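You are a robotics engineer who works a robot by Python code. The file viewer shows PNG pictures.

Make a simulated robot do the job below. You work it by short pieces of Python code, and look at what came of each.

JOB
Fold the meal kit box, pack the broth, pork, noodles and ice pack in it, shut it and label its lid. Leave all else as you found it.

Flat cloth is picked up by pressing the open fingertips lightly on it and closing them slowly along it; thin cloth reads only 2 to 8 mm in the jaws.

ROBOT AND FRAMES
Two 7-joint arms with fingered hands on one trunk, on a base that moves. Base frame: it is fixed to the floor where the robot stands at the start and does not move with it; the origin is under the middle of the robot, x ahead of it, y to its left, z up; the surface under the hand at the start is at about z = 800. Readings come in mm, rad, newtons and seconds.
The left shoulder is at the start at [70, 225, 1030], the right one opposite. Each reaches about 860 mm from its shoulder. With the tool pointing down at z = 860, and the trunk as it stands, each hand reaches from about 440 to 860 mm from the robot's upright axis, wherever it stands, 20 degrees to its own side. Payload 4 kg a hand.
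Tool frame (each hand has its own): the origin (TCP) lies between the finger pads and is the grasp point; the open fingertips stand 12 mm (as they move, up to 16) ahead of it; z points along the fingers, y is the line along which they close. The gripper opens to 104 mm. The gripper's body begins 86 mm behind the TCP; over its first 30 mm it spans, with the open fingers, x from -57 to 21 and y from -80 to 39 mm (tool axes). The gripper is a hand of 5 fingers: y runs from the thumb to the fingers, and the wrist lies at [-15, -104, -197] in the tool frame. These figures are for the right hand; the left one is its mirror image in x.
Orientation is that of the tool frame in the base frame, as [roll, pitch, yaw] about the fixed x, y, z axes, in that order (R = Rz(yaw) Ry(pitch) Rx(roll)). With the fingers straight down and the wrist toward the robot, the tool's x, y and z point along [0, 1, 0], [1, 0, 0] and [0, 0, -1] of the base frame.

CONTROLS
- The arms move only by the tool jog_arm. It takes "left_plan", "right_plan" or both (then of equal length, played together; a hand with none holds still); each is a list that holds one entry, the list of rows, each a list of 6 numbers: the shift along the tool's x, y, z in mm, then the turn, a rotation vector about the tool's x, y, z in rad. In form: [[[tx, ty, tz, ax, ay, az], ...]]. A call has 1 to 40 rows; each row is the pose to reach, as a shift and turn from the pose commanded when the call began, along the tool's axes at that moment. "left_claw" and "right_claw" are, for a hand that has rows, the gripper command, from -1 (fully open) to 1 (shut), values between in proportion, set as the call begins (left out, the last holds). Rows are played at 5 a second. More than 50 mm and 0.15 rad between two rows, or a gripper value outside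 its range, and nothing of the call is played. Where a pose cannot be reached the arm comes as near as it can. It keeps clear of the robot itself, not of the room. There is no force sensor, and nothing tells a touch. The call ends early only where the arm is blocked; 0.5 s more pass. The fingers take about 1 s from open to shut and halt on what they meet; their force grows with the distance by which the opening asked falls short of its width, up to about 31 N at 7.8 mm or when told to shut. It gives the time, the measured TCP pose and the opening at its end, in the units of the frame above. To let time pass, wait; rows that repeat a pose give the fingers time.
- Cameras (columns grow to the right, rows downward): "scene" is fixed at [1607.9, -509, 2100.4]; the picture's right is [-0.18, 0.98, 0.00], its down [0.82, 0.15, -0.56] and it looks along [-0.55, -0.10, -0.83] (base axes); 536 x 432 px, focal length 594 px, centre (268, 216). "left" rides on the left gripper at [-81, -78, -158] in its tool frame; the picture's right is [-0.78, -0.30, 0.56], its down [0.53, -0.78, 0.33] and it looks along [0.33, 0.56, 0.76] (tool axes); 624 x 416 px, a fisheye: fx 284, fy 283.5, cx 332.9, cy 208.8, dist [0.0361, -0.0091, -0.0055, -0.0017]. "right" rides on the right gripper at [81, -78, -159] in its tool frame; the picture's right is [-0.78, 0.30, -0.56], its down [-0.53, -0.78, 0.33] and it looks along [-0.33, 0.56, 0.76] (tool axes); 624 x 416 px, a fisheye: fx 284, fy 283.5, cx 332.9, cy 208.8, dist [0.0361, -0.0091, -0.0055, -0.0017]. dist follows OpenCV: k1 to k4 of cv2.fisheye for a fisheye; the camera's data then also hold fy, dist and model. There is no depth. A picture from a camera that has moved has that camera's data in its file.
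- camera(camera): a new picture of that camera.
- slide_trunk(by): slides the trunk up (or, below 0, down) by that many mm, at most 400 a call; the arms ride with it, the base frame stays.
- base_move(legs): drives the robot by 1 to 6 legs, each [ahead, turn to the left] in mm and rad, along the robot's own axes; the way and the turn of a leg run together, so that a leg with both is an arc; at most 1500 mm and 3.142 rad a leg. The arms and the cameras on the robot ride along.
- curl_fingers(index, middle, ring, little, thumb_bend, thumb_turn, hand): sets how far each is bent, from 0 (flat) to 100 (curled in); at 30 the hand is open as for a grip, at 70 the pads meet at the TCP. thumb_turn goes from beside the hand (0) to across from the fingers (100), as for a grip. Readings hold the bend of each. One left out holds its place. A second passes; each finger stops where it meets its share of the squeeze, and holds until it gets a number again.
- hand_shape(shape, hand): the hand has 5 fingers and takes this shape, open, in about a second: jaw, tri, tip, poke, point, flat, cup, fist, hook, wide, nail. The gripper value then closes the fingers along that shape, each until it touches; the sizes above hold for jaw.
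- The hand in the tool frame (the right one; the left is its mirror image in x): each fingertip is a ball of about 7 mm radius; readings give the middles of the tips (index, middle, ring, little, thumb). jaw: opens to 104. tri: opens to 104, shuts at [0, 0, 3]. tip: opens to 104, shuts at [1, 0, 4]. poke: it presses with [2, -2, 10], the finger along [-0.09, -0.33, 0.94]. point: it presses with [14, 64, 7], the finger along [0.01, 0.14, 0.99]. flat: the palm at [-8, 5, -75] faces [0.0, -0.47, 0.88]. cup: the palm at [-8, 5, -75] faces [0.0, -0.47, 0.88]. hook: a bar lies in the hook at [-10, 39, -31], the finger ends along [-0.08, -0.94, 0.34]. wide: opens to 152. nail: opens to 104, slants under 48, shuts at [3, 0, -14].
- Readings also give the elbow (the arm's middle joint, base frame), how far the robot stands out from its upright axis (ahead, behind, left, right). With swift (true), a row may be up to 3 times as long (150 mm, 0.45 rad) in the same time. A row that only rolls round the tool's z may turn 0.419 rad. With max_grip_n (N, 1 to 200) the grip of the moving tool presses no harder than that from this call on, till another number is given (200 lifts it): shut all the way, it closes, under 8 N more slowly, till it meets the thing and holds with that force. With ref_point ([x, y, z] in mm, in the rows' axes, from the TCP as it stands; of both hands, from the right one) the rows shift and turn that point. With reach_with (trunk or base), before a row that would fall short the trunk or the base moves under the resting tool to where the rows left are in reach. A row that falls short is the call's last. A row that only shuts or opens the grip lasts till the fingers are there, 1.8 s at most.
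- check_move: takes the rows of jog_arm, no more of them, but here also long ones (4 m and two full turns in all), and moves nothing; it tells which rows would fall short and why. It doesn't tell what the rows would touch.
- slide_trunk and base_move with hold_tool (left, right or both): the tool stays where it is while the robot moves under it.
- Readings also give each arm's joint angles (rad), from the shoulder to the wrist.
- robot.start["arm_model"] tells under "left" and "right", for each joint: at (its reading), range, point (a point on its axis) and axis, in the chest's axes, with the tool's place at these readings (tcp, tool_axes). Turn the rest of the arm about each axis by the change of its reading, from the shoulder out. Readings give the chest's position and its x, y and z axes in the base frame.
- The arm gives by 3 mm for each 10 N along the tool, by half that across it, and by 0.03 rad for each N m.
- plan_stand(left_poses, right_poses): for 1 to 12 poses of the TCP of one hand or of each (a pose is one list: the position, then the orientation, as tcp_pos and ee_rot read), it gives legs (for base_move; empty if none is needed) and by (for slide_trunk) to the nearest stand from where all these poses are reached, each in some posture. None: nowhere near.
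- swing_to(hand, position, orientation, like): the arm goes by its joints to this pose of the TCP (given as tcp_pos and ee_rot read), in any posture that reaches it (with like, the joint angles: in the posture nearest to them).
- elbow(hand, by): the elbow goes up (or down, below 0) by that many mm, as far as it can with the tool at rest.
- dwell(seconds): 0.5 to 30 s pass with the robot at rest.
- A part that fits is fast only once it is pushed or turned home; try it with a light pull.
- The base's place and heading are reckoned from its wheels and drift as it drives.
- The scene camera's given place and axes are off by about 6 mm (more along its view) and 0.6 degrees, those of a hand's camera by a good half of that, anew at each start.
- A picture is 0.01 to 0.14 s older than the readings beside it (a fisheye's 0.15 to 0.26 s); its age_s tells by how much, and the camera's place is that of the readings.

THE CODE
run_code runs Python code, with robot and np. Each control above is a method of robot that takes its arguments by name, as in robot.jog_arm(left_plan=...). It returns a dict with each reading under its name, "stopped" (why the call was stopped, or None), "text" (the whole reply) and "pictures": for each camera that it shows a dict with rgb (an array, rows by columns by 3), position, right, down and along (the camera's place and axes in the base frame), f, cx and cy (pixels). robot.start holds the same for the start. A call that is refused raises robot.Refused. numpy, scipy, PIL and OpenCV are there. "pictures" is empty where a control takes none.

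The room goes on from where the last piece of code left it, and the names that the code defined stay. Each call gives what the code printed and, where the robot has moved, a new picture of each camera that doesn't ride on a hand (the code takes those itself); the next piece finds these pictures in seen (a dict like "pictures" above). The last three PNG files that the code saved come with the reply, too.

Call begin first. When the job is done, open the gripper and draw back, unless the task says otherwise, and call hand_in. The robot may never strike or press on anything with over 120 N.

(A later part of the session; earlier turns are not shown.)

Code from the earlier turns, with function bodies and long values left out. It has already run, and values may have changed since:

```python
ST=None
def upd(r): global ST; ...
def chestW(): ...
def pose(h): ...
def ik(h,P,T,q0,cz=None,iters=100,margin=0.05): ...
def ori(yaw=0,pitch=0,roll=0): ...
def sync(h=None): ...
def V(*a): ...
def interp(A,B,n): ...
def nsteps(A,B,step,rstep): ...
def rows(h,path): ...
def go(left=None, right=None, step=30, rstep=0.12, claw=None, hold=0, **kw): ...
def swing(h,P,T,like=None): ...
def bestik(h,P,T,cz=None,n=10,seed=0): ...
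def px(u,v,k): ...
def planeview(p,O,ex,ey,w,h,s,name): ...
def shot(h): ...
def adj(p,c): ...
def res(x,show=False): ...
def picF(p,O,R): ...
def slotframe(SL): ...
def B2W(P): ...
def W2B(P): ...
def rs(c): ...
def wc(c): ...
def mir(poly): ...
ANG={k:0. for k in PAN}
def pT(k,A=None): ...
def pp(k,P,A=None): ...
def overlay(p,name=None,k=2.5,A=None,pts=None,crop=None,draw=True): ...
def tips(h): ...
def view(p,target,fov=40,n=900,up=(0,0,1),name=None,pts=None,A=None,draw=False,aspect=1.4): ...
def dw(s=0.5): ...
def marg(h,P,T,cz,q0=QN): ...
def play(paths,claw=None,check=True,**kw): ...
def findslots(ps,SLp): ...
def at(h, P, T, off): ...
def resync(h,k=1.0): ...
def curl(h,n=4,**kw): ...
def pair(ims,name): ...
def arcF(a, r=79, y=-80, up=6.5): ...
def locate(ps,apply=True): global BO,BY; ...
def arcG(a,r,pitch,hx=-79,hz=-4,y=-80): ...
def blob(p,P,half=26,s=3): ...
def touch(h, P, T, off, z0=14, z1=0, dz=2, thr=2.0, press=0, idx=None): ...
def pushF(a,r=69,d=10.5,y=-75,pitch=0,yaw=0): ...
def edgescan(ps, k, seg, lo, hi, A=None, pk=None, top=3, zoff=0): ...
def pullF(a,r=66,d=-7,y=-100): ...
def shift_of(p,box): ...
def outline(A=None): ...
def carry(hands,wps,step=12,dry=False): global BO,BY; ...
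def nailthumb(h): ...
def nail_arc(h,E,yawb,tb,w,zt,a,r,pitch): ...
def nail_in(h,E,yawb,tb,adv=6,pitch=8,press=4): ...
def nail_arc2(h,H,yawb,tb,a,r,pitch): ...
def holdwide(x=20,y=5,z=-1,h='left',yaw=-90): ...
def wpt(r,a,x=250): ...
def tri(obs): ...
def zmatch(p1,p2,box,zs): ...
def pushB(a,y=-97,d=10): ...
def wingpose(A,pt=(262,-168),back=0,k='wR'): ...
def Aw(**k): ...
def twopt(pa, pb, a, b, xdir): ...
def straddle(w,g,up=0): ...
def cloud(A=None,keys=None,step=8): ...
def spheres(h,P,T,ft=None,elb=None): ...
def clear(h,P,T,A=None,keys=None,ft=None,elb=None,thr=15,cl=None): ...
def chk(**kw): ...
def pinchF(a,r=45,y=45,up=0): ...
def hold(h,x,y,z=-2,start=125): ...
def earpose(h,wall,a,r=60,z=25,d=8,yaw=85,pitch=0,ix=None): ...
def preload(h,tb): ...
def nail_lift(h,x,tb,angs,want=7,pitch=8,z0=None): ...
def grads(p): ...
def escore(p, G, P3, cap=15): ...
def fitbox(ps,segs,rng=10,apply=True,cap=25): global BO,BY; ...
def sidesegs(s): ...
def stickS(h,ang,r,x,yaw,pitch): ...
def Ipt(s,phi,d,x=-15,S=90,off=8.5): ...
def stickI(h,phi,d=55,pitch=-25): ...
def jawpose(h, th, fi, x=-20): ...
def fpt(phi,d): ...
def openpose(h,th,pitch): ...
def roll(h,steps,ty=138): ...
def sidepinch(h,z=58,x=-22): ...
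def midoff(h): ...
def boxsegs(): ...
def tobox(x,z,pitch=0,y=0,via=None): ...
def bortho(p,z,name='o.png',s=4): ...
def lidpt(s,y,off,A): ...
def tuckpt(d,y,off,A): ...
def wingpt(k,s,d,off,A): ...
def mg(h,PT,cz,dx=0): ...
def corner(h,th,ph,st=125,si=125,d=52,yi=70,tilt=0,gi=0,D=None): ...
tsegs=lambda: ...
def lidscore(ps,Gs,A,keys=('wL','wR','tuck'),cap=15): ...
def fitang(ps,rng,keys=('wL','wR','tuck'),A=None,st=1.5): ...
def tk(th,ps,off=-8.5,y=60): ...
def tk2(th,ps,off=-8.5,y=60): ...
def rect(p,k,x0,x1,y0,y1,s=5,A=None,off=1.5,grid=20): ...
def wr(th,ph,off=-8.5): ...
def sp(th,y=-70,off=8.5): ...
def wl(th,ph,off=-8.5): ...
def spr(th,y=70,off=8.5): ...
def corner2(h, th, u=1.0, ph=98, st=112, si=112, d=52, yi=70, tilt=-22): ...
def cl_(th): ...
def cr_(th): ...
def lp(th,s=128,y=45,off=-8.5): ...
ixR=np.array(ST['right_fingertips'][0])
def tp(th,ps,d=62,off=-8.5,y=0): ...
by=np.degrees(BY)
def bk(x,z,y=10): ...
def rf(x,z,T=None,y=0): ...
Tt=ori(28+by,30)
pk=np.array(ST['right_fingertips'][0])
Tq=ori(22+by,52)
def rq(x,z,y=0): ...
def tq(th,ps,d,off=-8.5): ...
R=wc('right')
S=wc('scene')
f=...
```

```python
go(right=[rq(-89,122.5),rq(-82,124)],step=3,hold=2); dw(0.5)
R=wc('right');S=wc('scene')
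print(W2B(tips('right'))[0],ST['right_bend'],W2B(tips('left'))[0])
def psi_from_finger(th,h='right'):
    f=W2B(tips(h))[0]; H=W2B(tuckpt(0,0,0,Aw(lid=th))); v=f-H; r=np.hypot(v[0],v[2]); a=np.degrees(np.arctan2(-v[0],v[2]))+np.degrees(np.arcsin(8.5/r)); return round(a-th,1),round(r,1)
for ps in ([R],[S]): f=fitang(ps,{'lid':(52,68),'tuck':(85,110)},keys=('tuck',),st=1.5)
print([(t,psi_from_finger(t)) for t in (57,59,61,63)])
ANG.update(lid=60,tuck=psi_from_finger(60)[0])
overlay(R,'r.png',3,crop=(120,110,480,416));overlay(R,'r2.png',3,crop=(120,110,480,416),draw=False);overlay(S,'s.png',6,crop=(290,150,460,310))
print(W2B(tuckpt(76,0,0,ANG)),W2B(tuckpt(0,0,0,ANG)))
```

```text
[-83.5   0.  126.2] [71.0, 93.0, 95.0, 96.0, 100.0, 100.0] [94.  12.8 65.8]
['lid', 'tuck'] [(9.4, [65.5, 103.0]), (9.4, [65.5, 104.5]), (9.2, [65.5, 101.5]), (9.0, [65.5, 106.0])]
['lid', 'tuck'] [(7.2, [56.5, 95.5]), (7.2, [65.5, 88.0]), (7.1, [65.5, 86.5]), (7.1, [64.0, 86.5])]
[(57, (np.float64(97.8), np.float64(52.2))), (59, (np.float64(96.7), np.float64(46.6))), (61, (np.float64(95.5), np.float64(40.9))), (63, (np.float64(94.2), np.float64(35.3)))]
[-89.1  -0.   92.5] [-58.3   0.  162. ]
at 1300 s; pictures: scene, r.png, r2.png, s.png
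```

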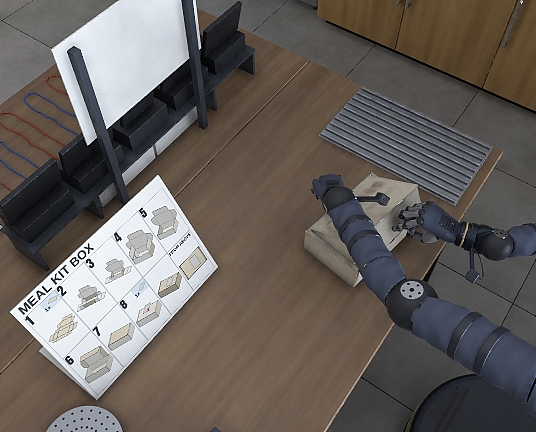

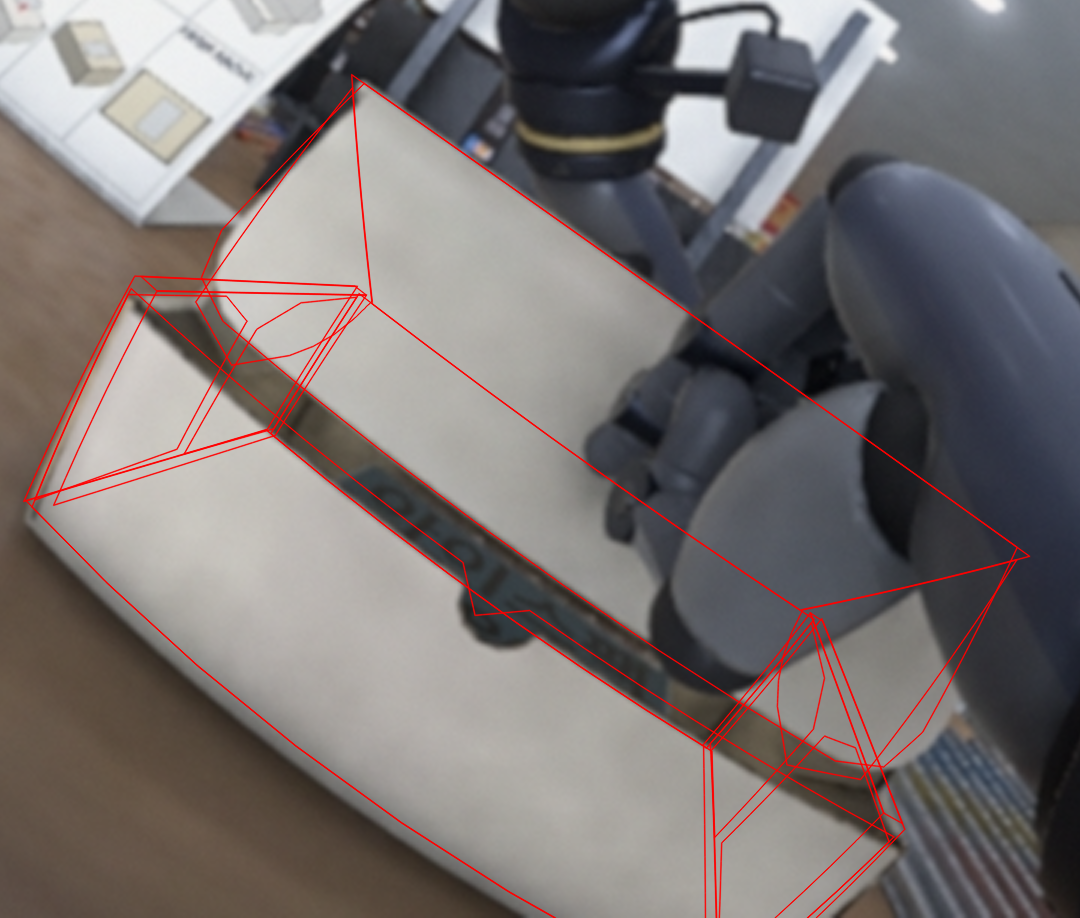

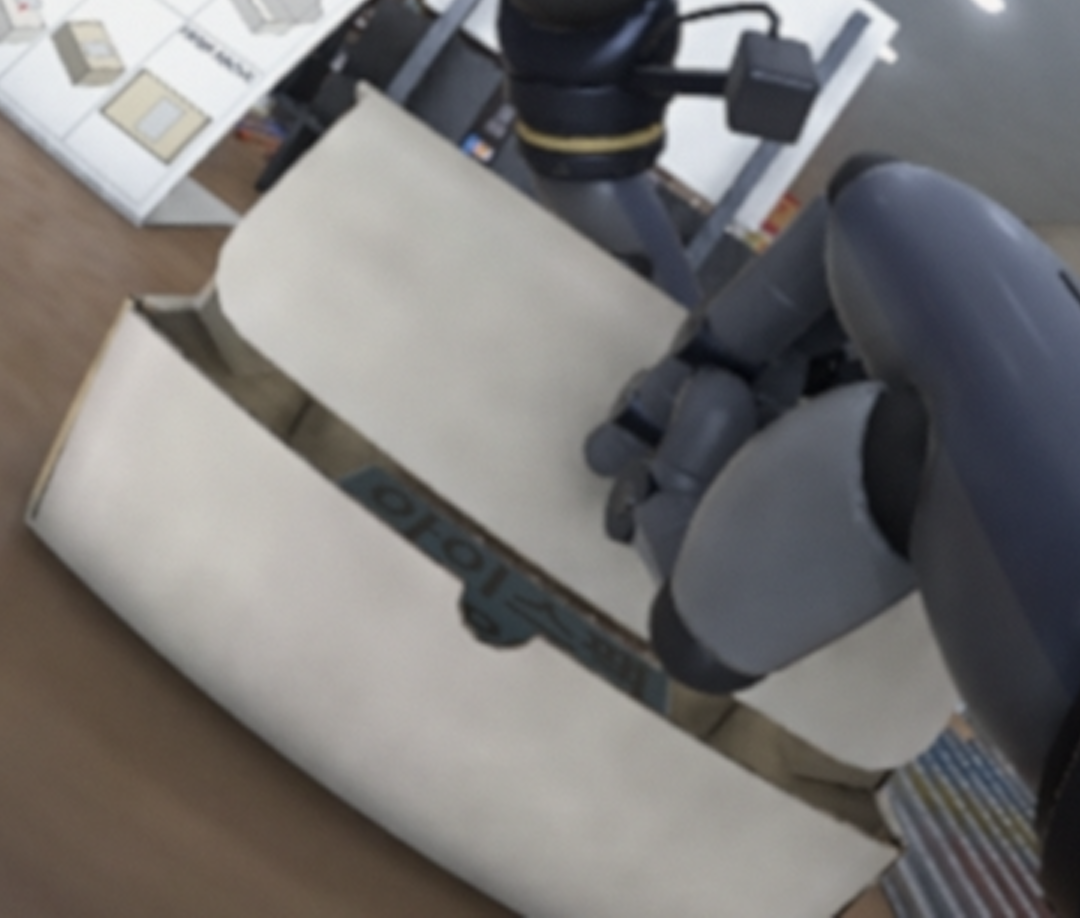

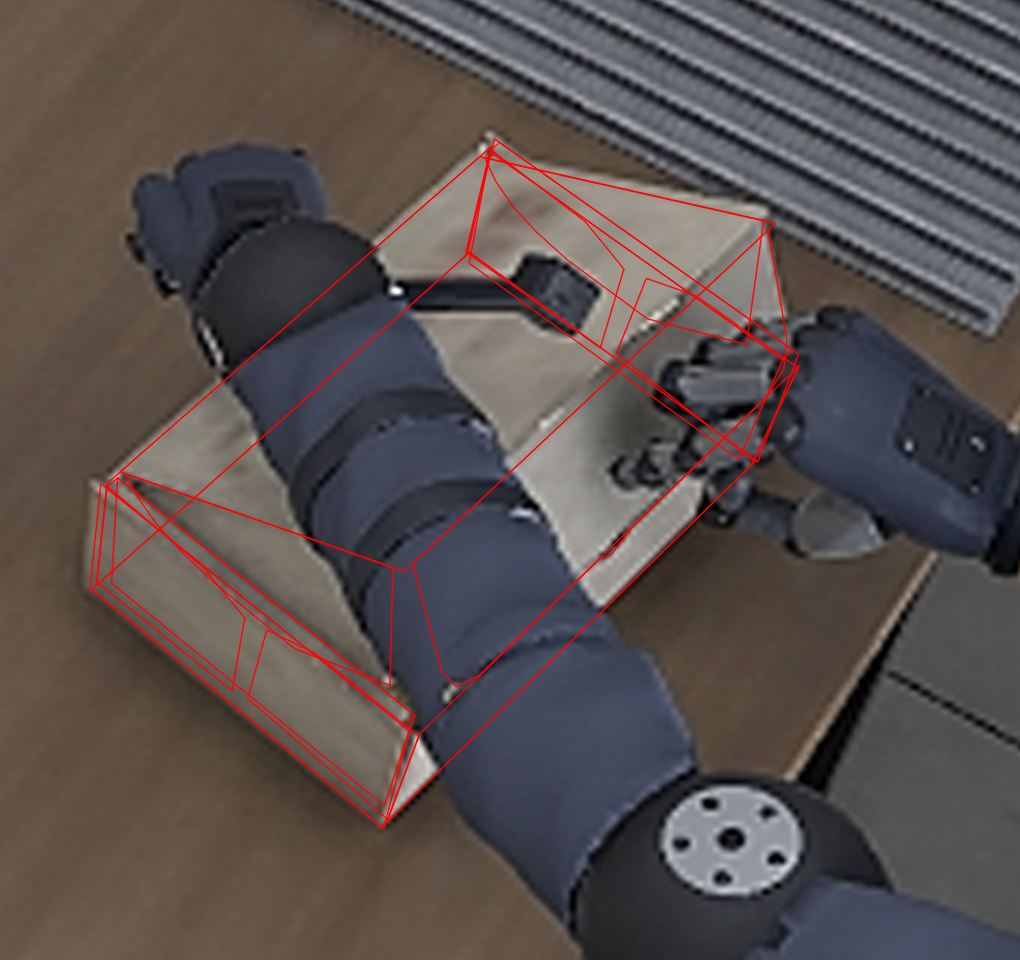

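```python
go(right=[rq(-74.5,121.5)],step=3,hold=2); print(W2B(tips('right'))[0],W2B(tips('left'))[0])
S=wc('scene'); overlay(S,'s0.png',6,crop=(290,150,460,310),draw=False)
go(right=[rq(-76.5,110),rq(-78,102)],step=3,hold=2); dw(0.5)
R=wc('right');S=wc('scene')
print(W2B(tips('right'))[0],ST['right_bend'],W2B(tips('left'))[0])
print([(t,psi_from_finger(t)) for t in (59,61,63,65)])
ANG.update(lid=64,tuck=psi_from_finger(64)[0])
overlay(R,'r.png',3,crop=(120,110,480,416),draw=False);overlay(S,'s.png',6,crop=(290,150,460,310))
```

```text
right err [-1.6  1.   2.8] 0.006
[-76.6   0.8 124. ] [93.6 12.7 65.9]
[-86.   -1.3  99.3] [74.0, 93.0, 95.0, 96.0, 100.0, 100.0] [92.  11.5 64.5]
[(59, (np.float64(103.7), np.float64(71.4))), (61, (np.float64(102.8), np.float64(65.8))), (63, (np.float64(101.9), np.float64(60.1))), (65, (np.float64(101.0), np.float64(54.5)))]
at 1304 s; pictures: scene, s0.png, r.png, s.png
```

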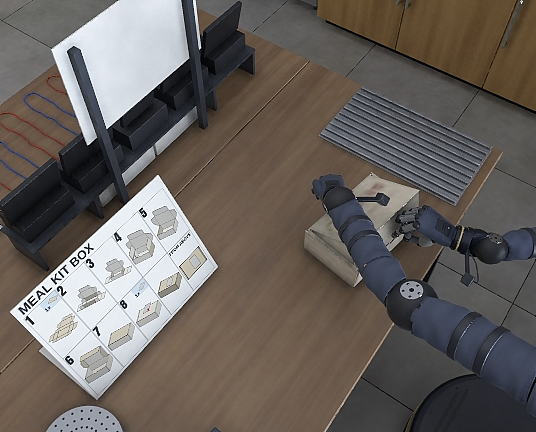

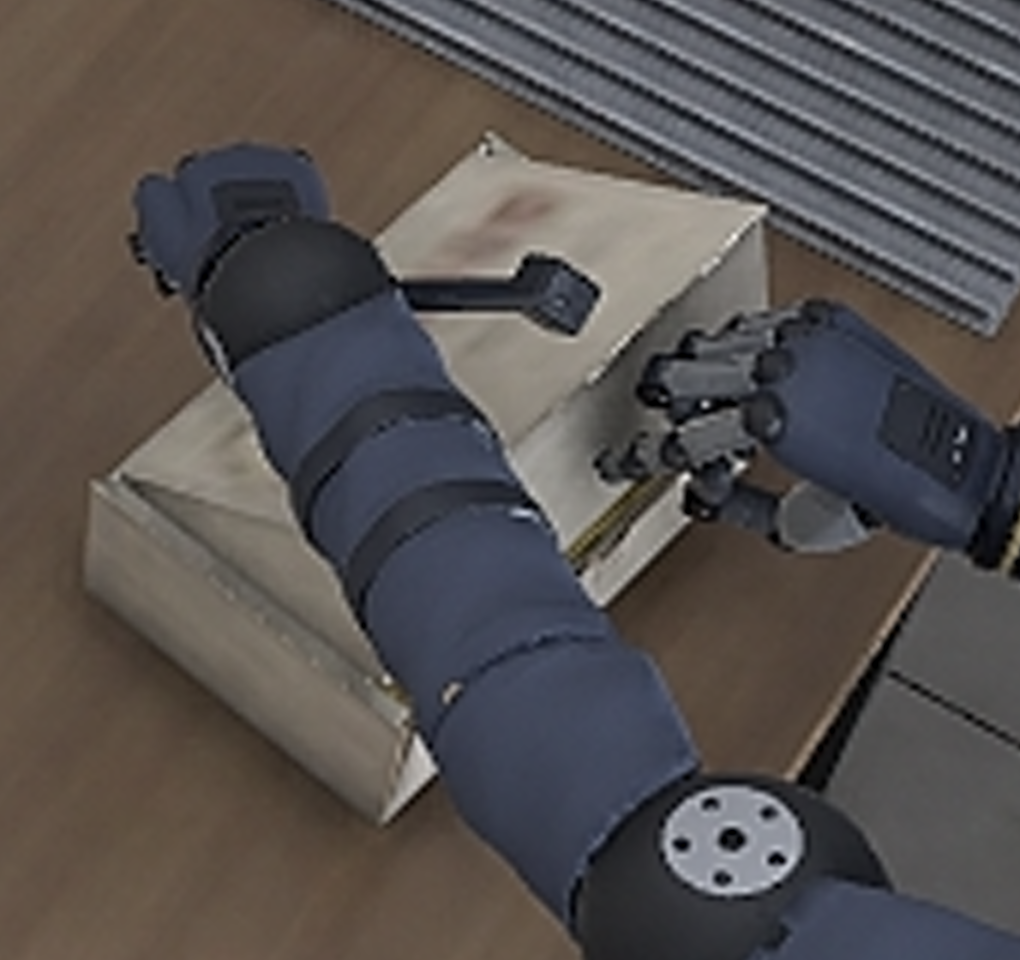

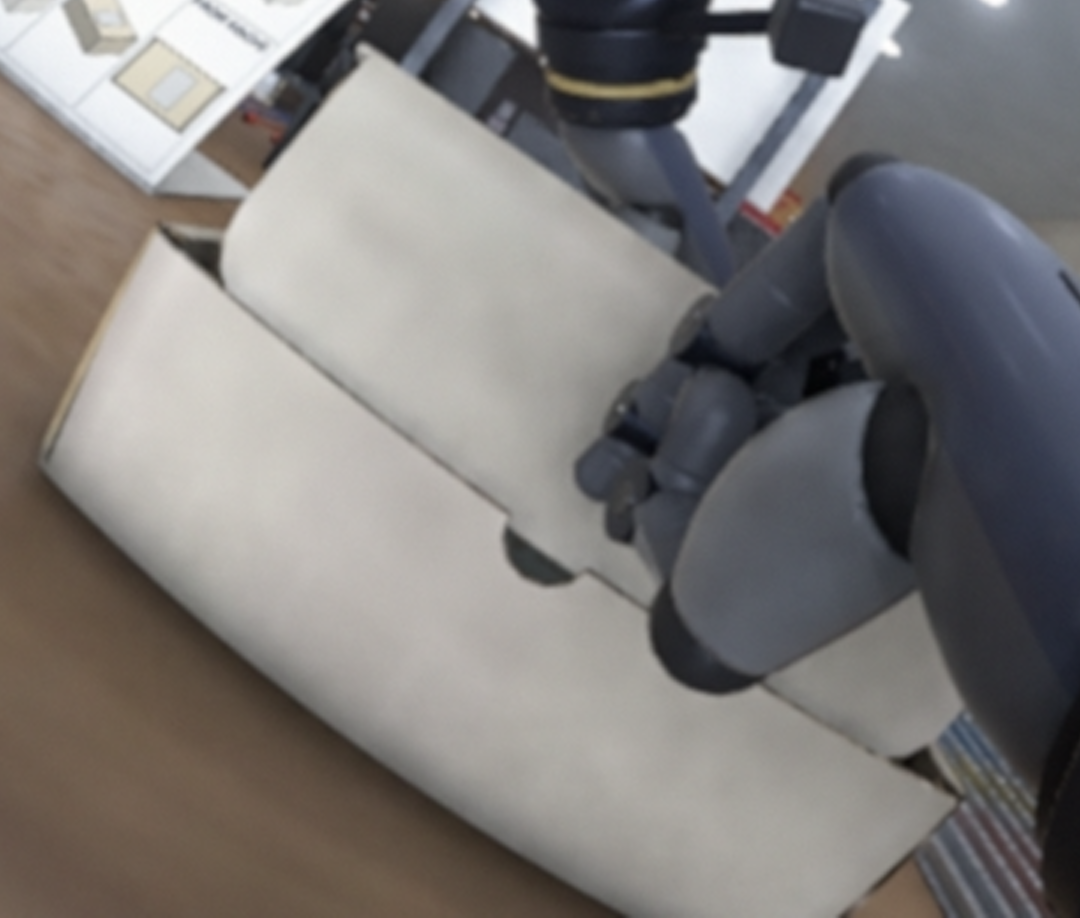

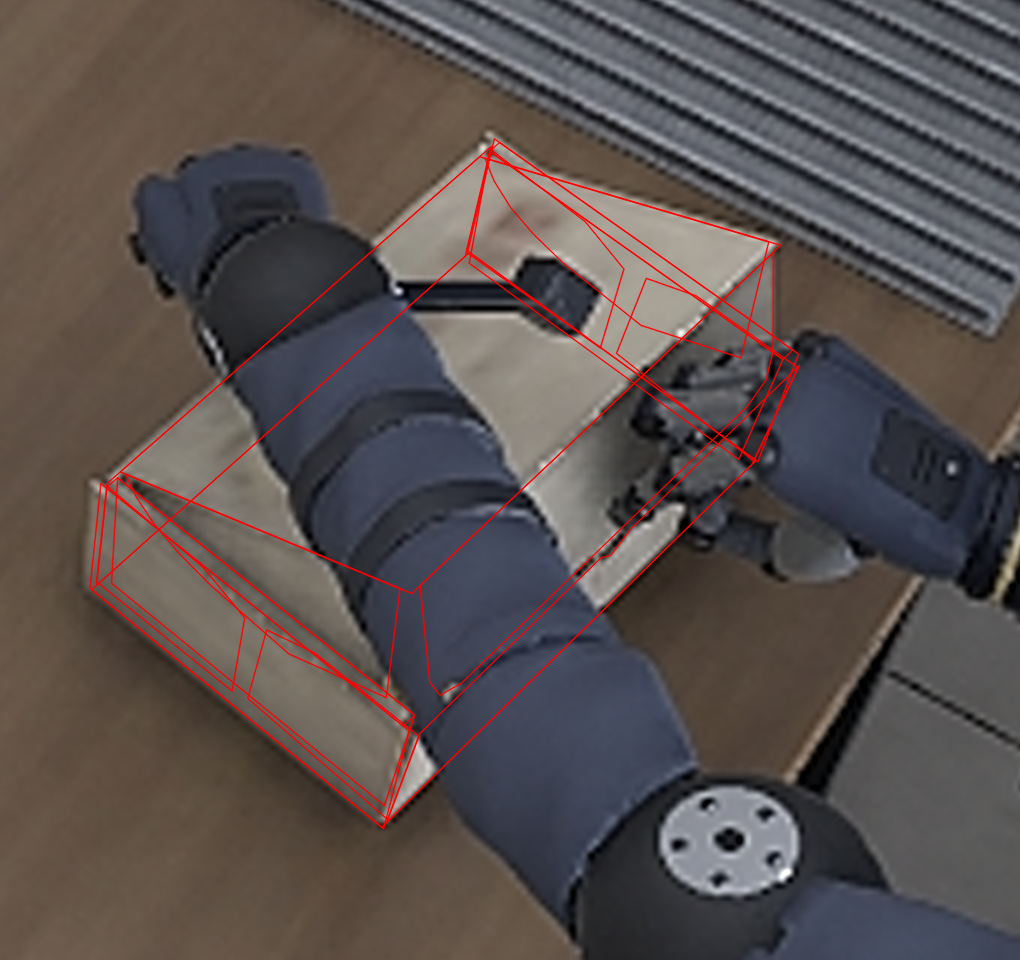

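```python
go(right=[rq(-77,96),rq(-77.5,90)],step=3,hold=2); dw(0.5)
R=wc('right');S=wc('scene')
print(W2B(tips('right'))[0],ST['right_bend'],W2B(tips('left'))[0])
f=fitang([S],{'lid':(60,74),'tuck':(95,108)},keys=('tuck',),st=1.0)
ANG.update(lid=67,tuck=psi_from_finger(67)[0])
overlay(R,'r.png',3,crop=(120,110,480,416),draw=False);overlay(S,'s.png',6,crop=(290,150,460,310))
```

```text
[-78.4   1.7  91.7] [71.0, 93.0, 95.0, 96.0, 100.0, 100.0] [91.5 11.4 64.4]
['lid', 'tuck'] [(5.9, [62.0, 98.0]), (5.9, [63.0, 99.0]), (5.9, [62.0, 97.0]), (5.9, [64.0, 100.0])]
at 1306 s; pictures: scene, r.png, s.png
```

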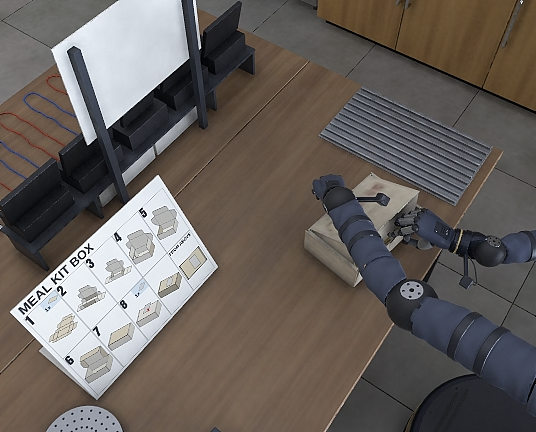

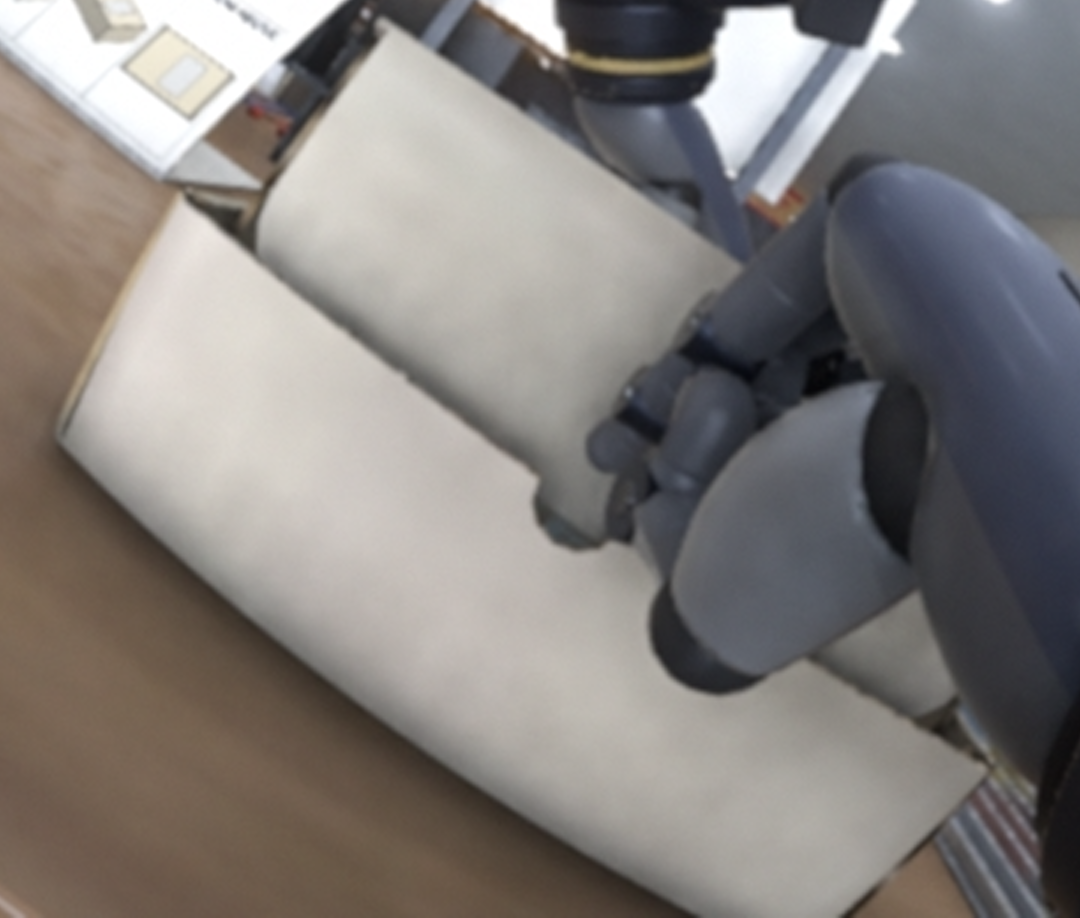

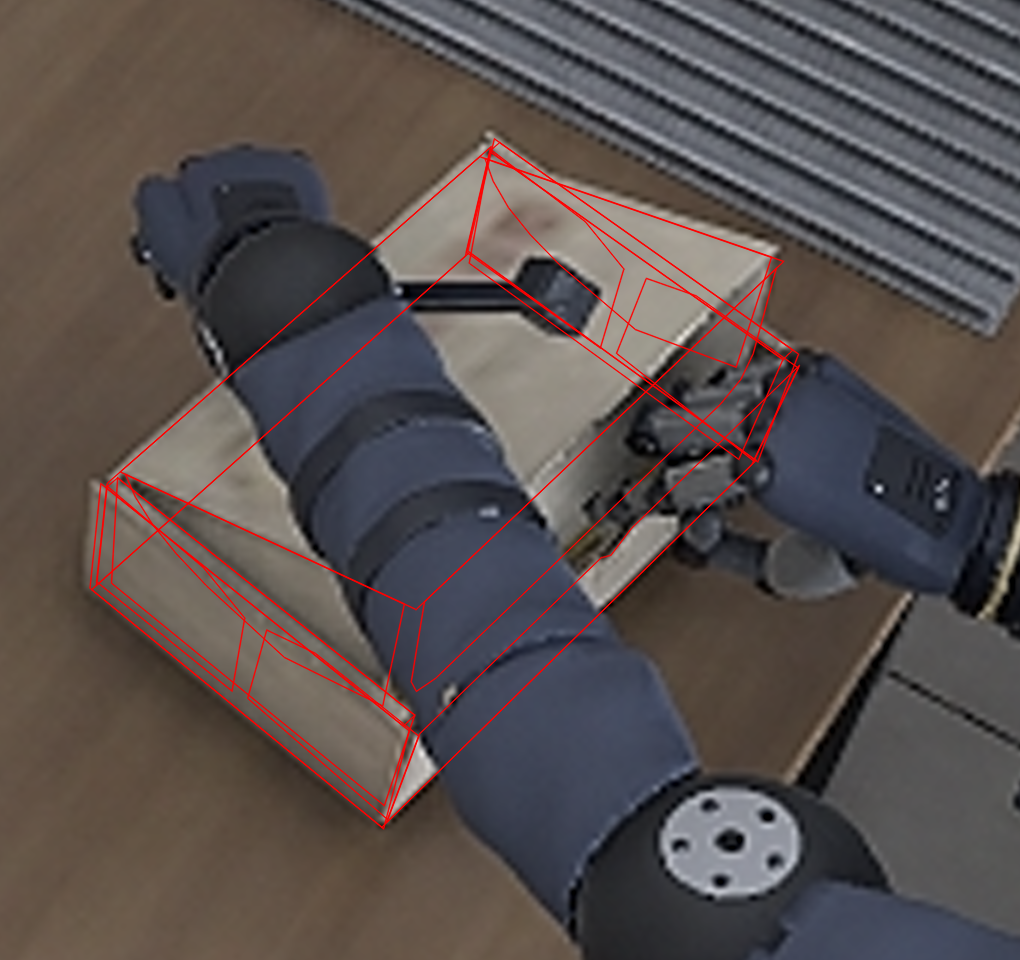

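```python
ANG.update(lid=64.5,tuck=107); Tl=ori(-50+by,15)
go(left=[bk(104,66,15),bk(104,125,18),lp(64.5,128,35,-40),lp(64.5,128,35,-16)],step=16,hold=1); resync('left',0.8)
S=wc('scene'); overlay(S,'s0.png',6,crop=(290,150,460,310))
R=wc('right'); overlay(R,'r0.png',3,crop=(120,110,480,416),draw=False)
print(W2B(tips('right'))[0],ST['right_bend'],W2B(tips('left'))[0])
```

```text
left err [-1.  -2.7  0.9] 0.009
[-87.5  -0.8  86.2] [74.0, 93.0, 95.0, 96.0, 100.0, 100.0] [-26.9  30.8 151.9]
at 1310 s; pictures: scene, s0.png, r0.png
```

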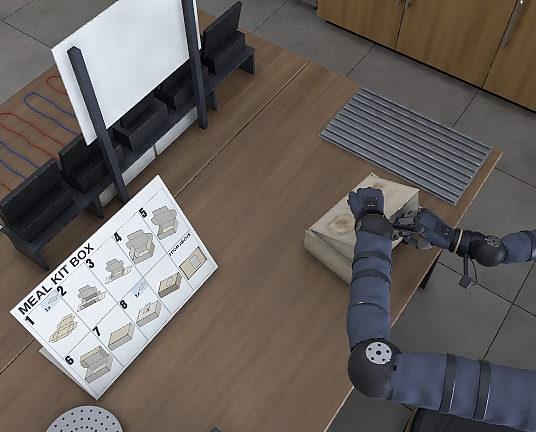

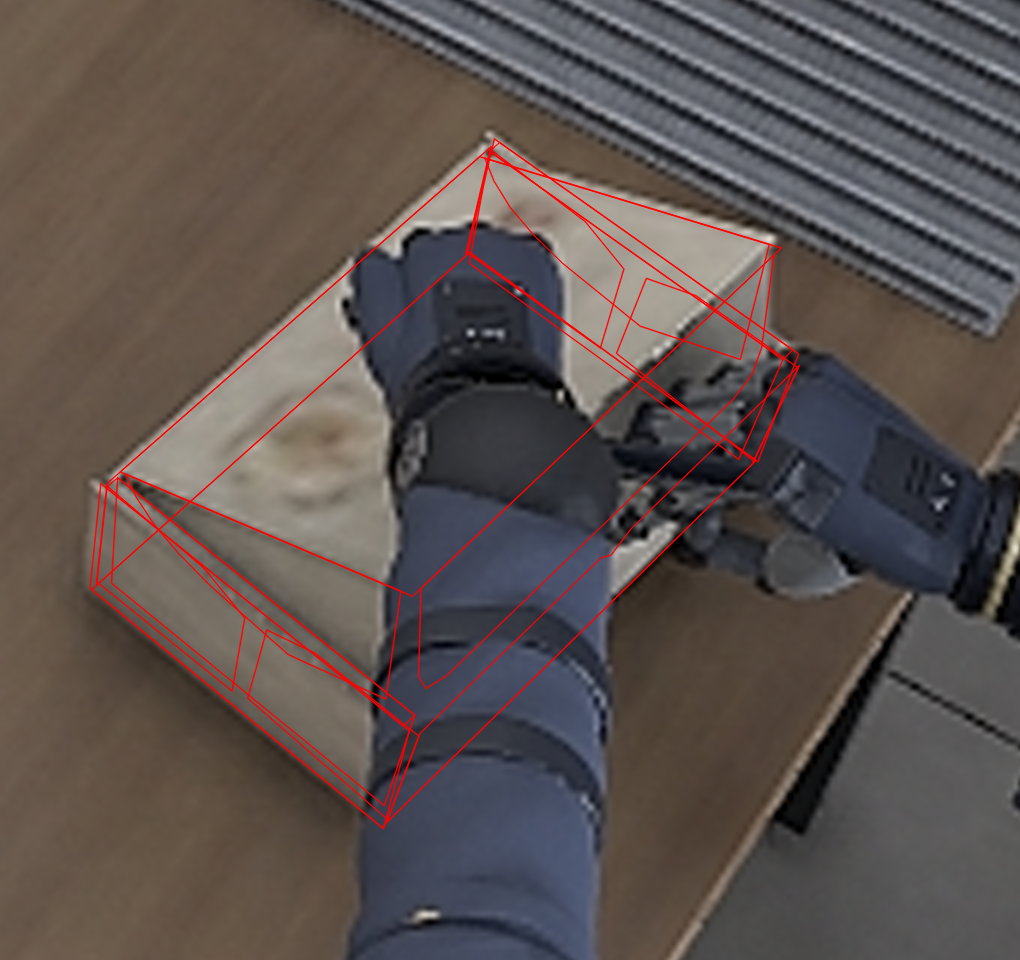

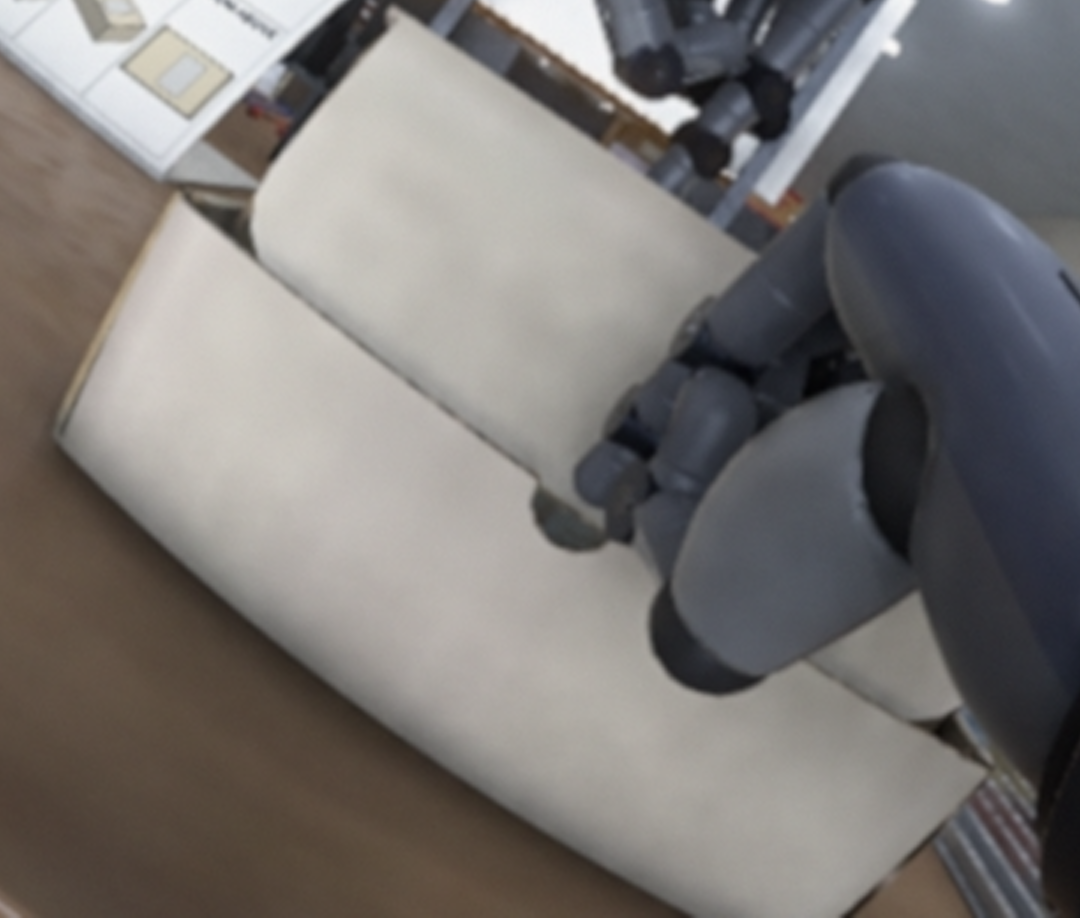

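```python
go(left=[lp(64.5,128,35),lp(68,128,35),lp(72,128,35)],step=4,hold=2)
print(W2B(tips('right'))[0],ST['right_bend'],W2B(tips('left'))[0],W2B(lidpt(128,35,-8.5,Aw(lid=72))))
R=wc('right'); overlay(R,'r0.png',3,crop=(120,110,480,416),draw=False)
go(right=[rq(-95,95),rq(-140,110,-20)],step=8,hold=1); dw(0.5)
ANG.update(lid=71,tuck=100)
R=wc('right');S=wc('scene');overlay(R,'r.png',2); overlay(S,'s.png',6,crop=(290,150,460,310))
```

```text
[-86.1  -1.2  87.6] [74.0, 93.0, 95.0, 96.0, 100.0, 100.0] [-33.1  34.3 130.8] [-37.1  35.  128.6]
right err [-0.1  2.5  1.9] 0.005
at 1316 s; pictures: scene, r0.png, r.png, s.png
```

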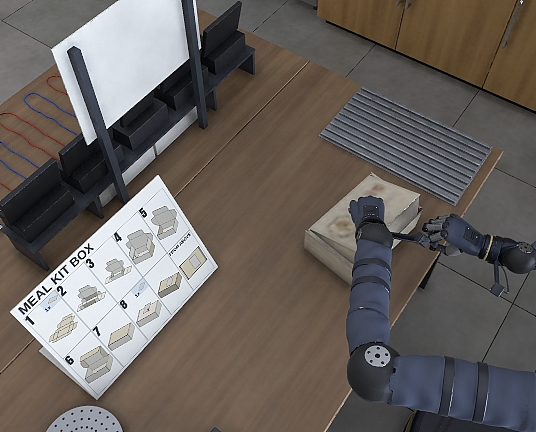

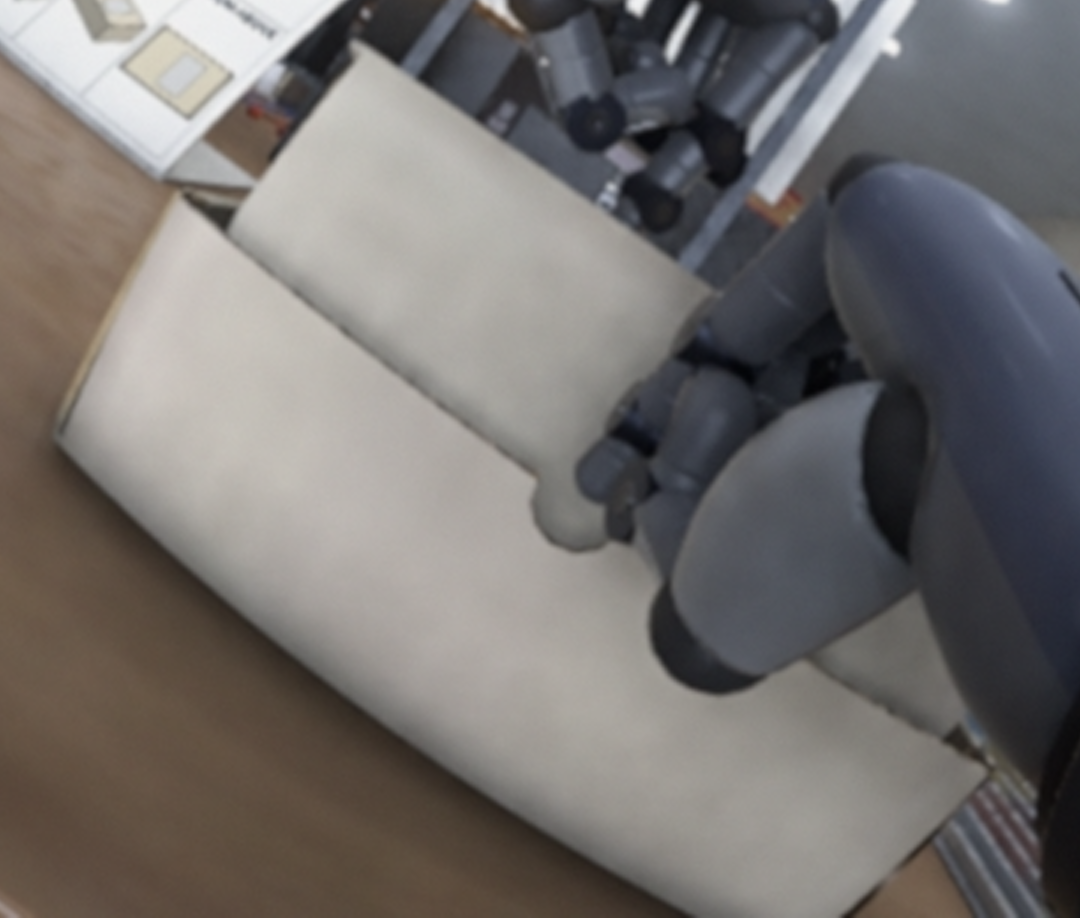

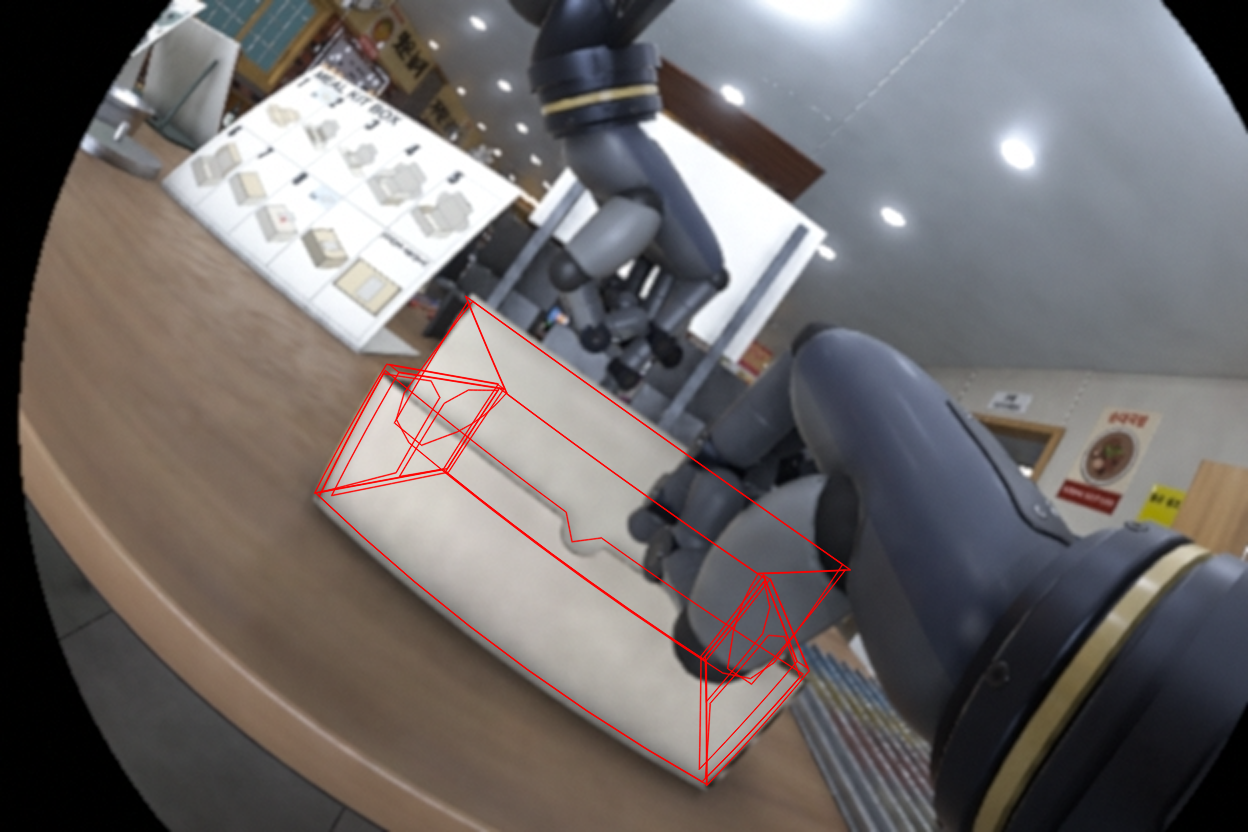

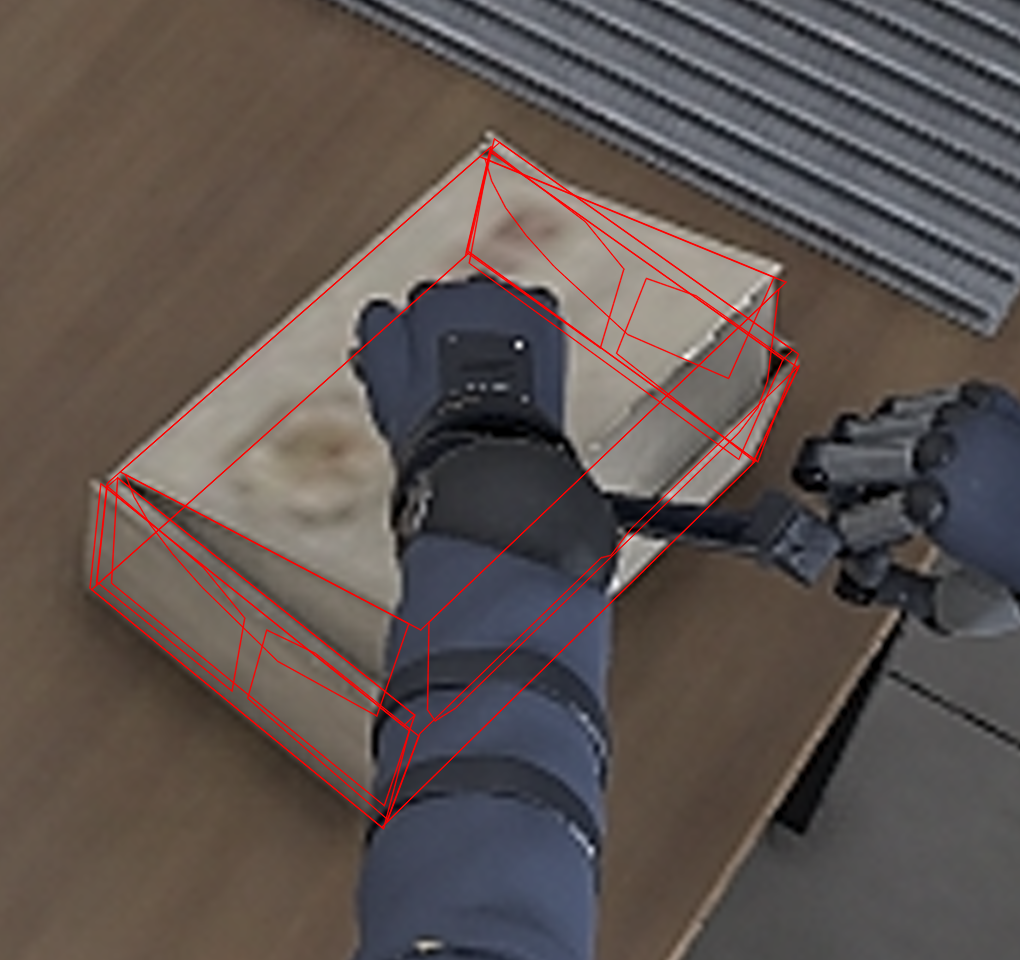

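```python
go(right=rq(-190,130,-70),step=20)
for th in (77,82,86,89,91):
    go(left=lp(th,128,35),step=4,hold=2); t=W2B(tips('left'))[0]; c=W2B(lidpt(128,35,-8.5,Aw(lid=th)))
    print(th,t.round(1),(t-c).round(1),ST['left_bend'][0])
    if t[2]-c[2]>6: break
dw(0.5);ANG.update(lid=90,tuck=90)
R=wc('right');S=wc('scene');L=wc('left');overlay(R,'r.png',2,draw=False);overlay(L,'l.png',2,draw=False); overlay(S,'s.png',6,crop=(290,150,460,310),draw=False)
```

```text
left err [ 1.7 -2.6 -0.1] 0.005
77 [-37.3  32.1 118.1] [ 3.5 -2.9  0. ] 71.0
82 [-40.2  35.3 107.5] [3.4 0.3 0.3] 70.0
86 [-40.7  31.5  96.9] [ 4.3 -3.5 -1.5] 69.0
89 [-41.6  31.6  92. ] [ 4.2 -3.4  0.3] 68.0
91 [-41.6  31.4  86.8] [ 4.5 -3.6 -0.5] 69.0
at 1324 s; pictures: scene, r.png, l.png, s.png
```

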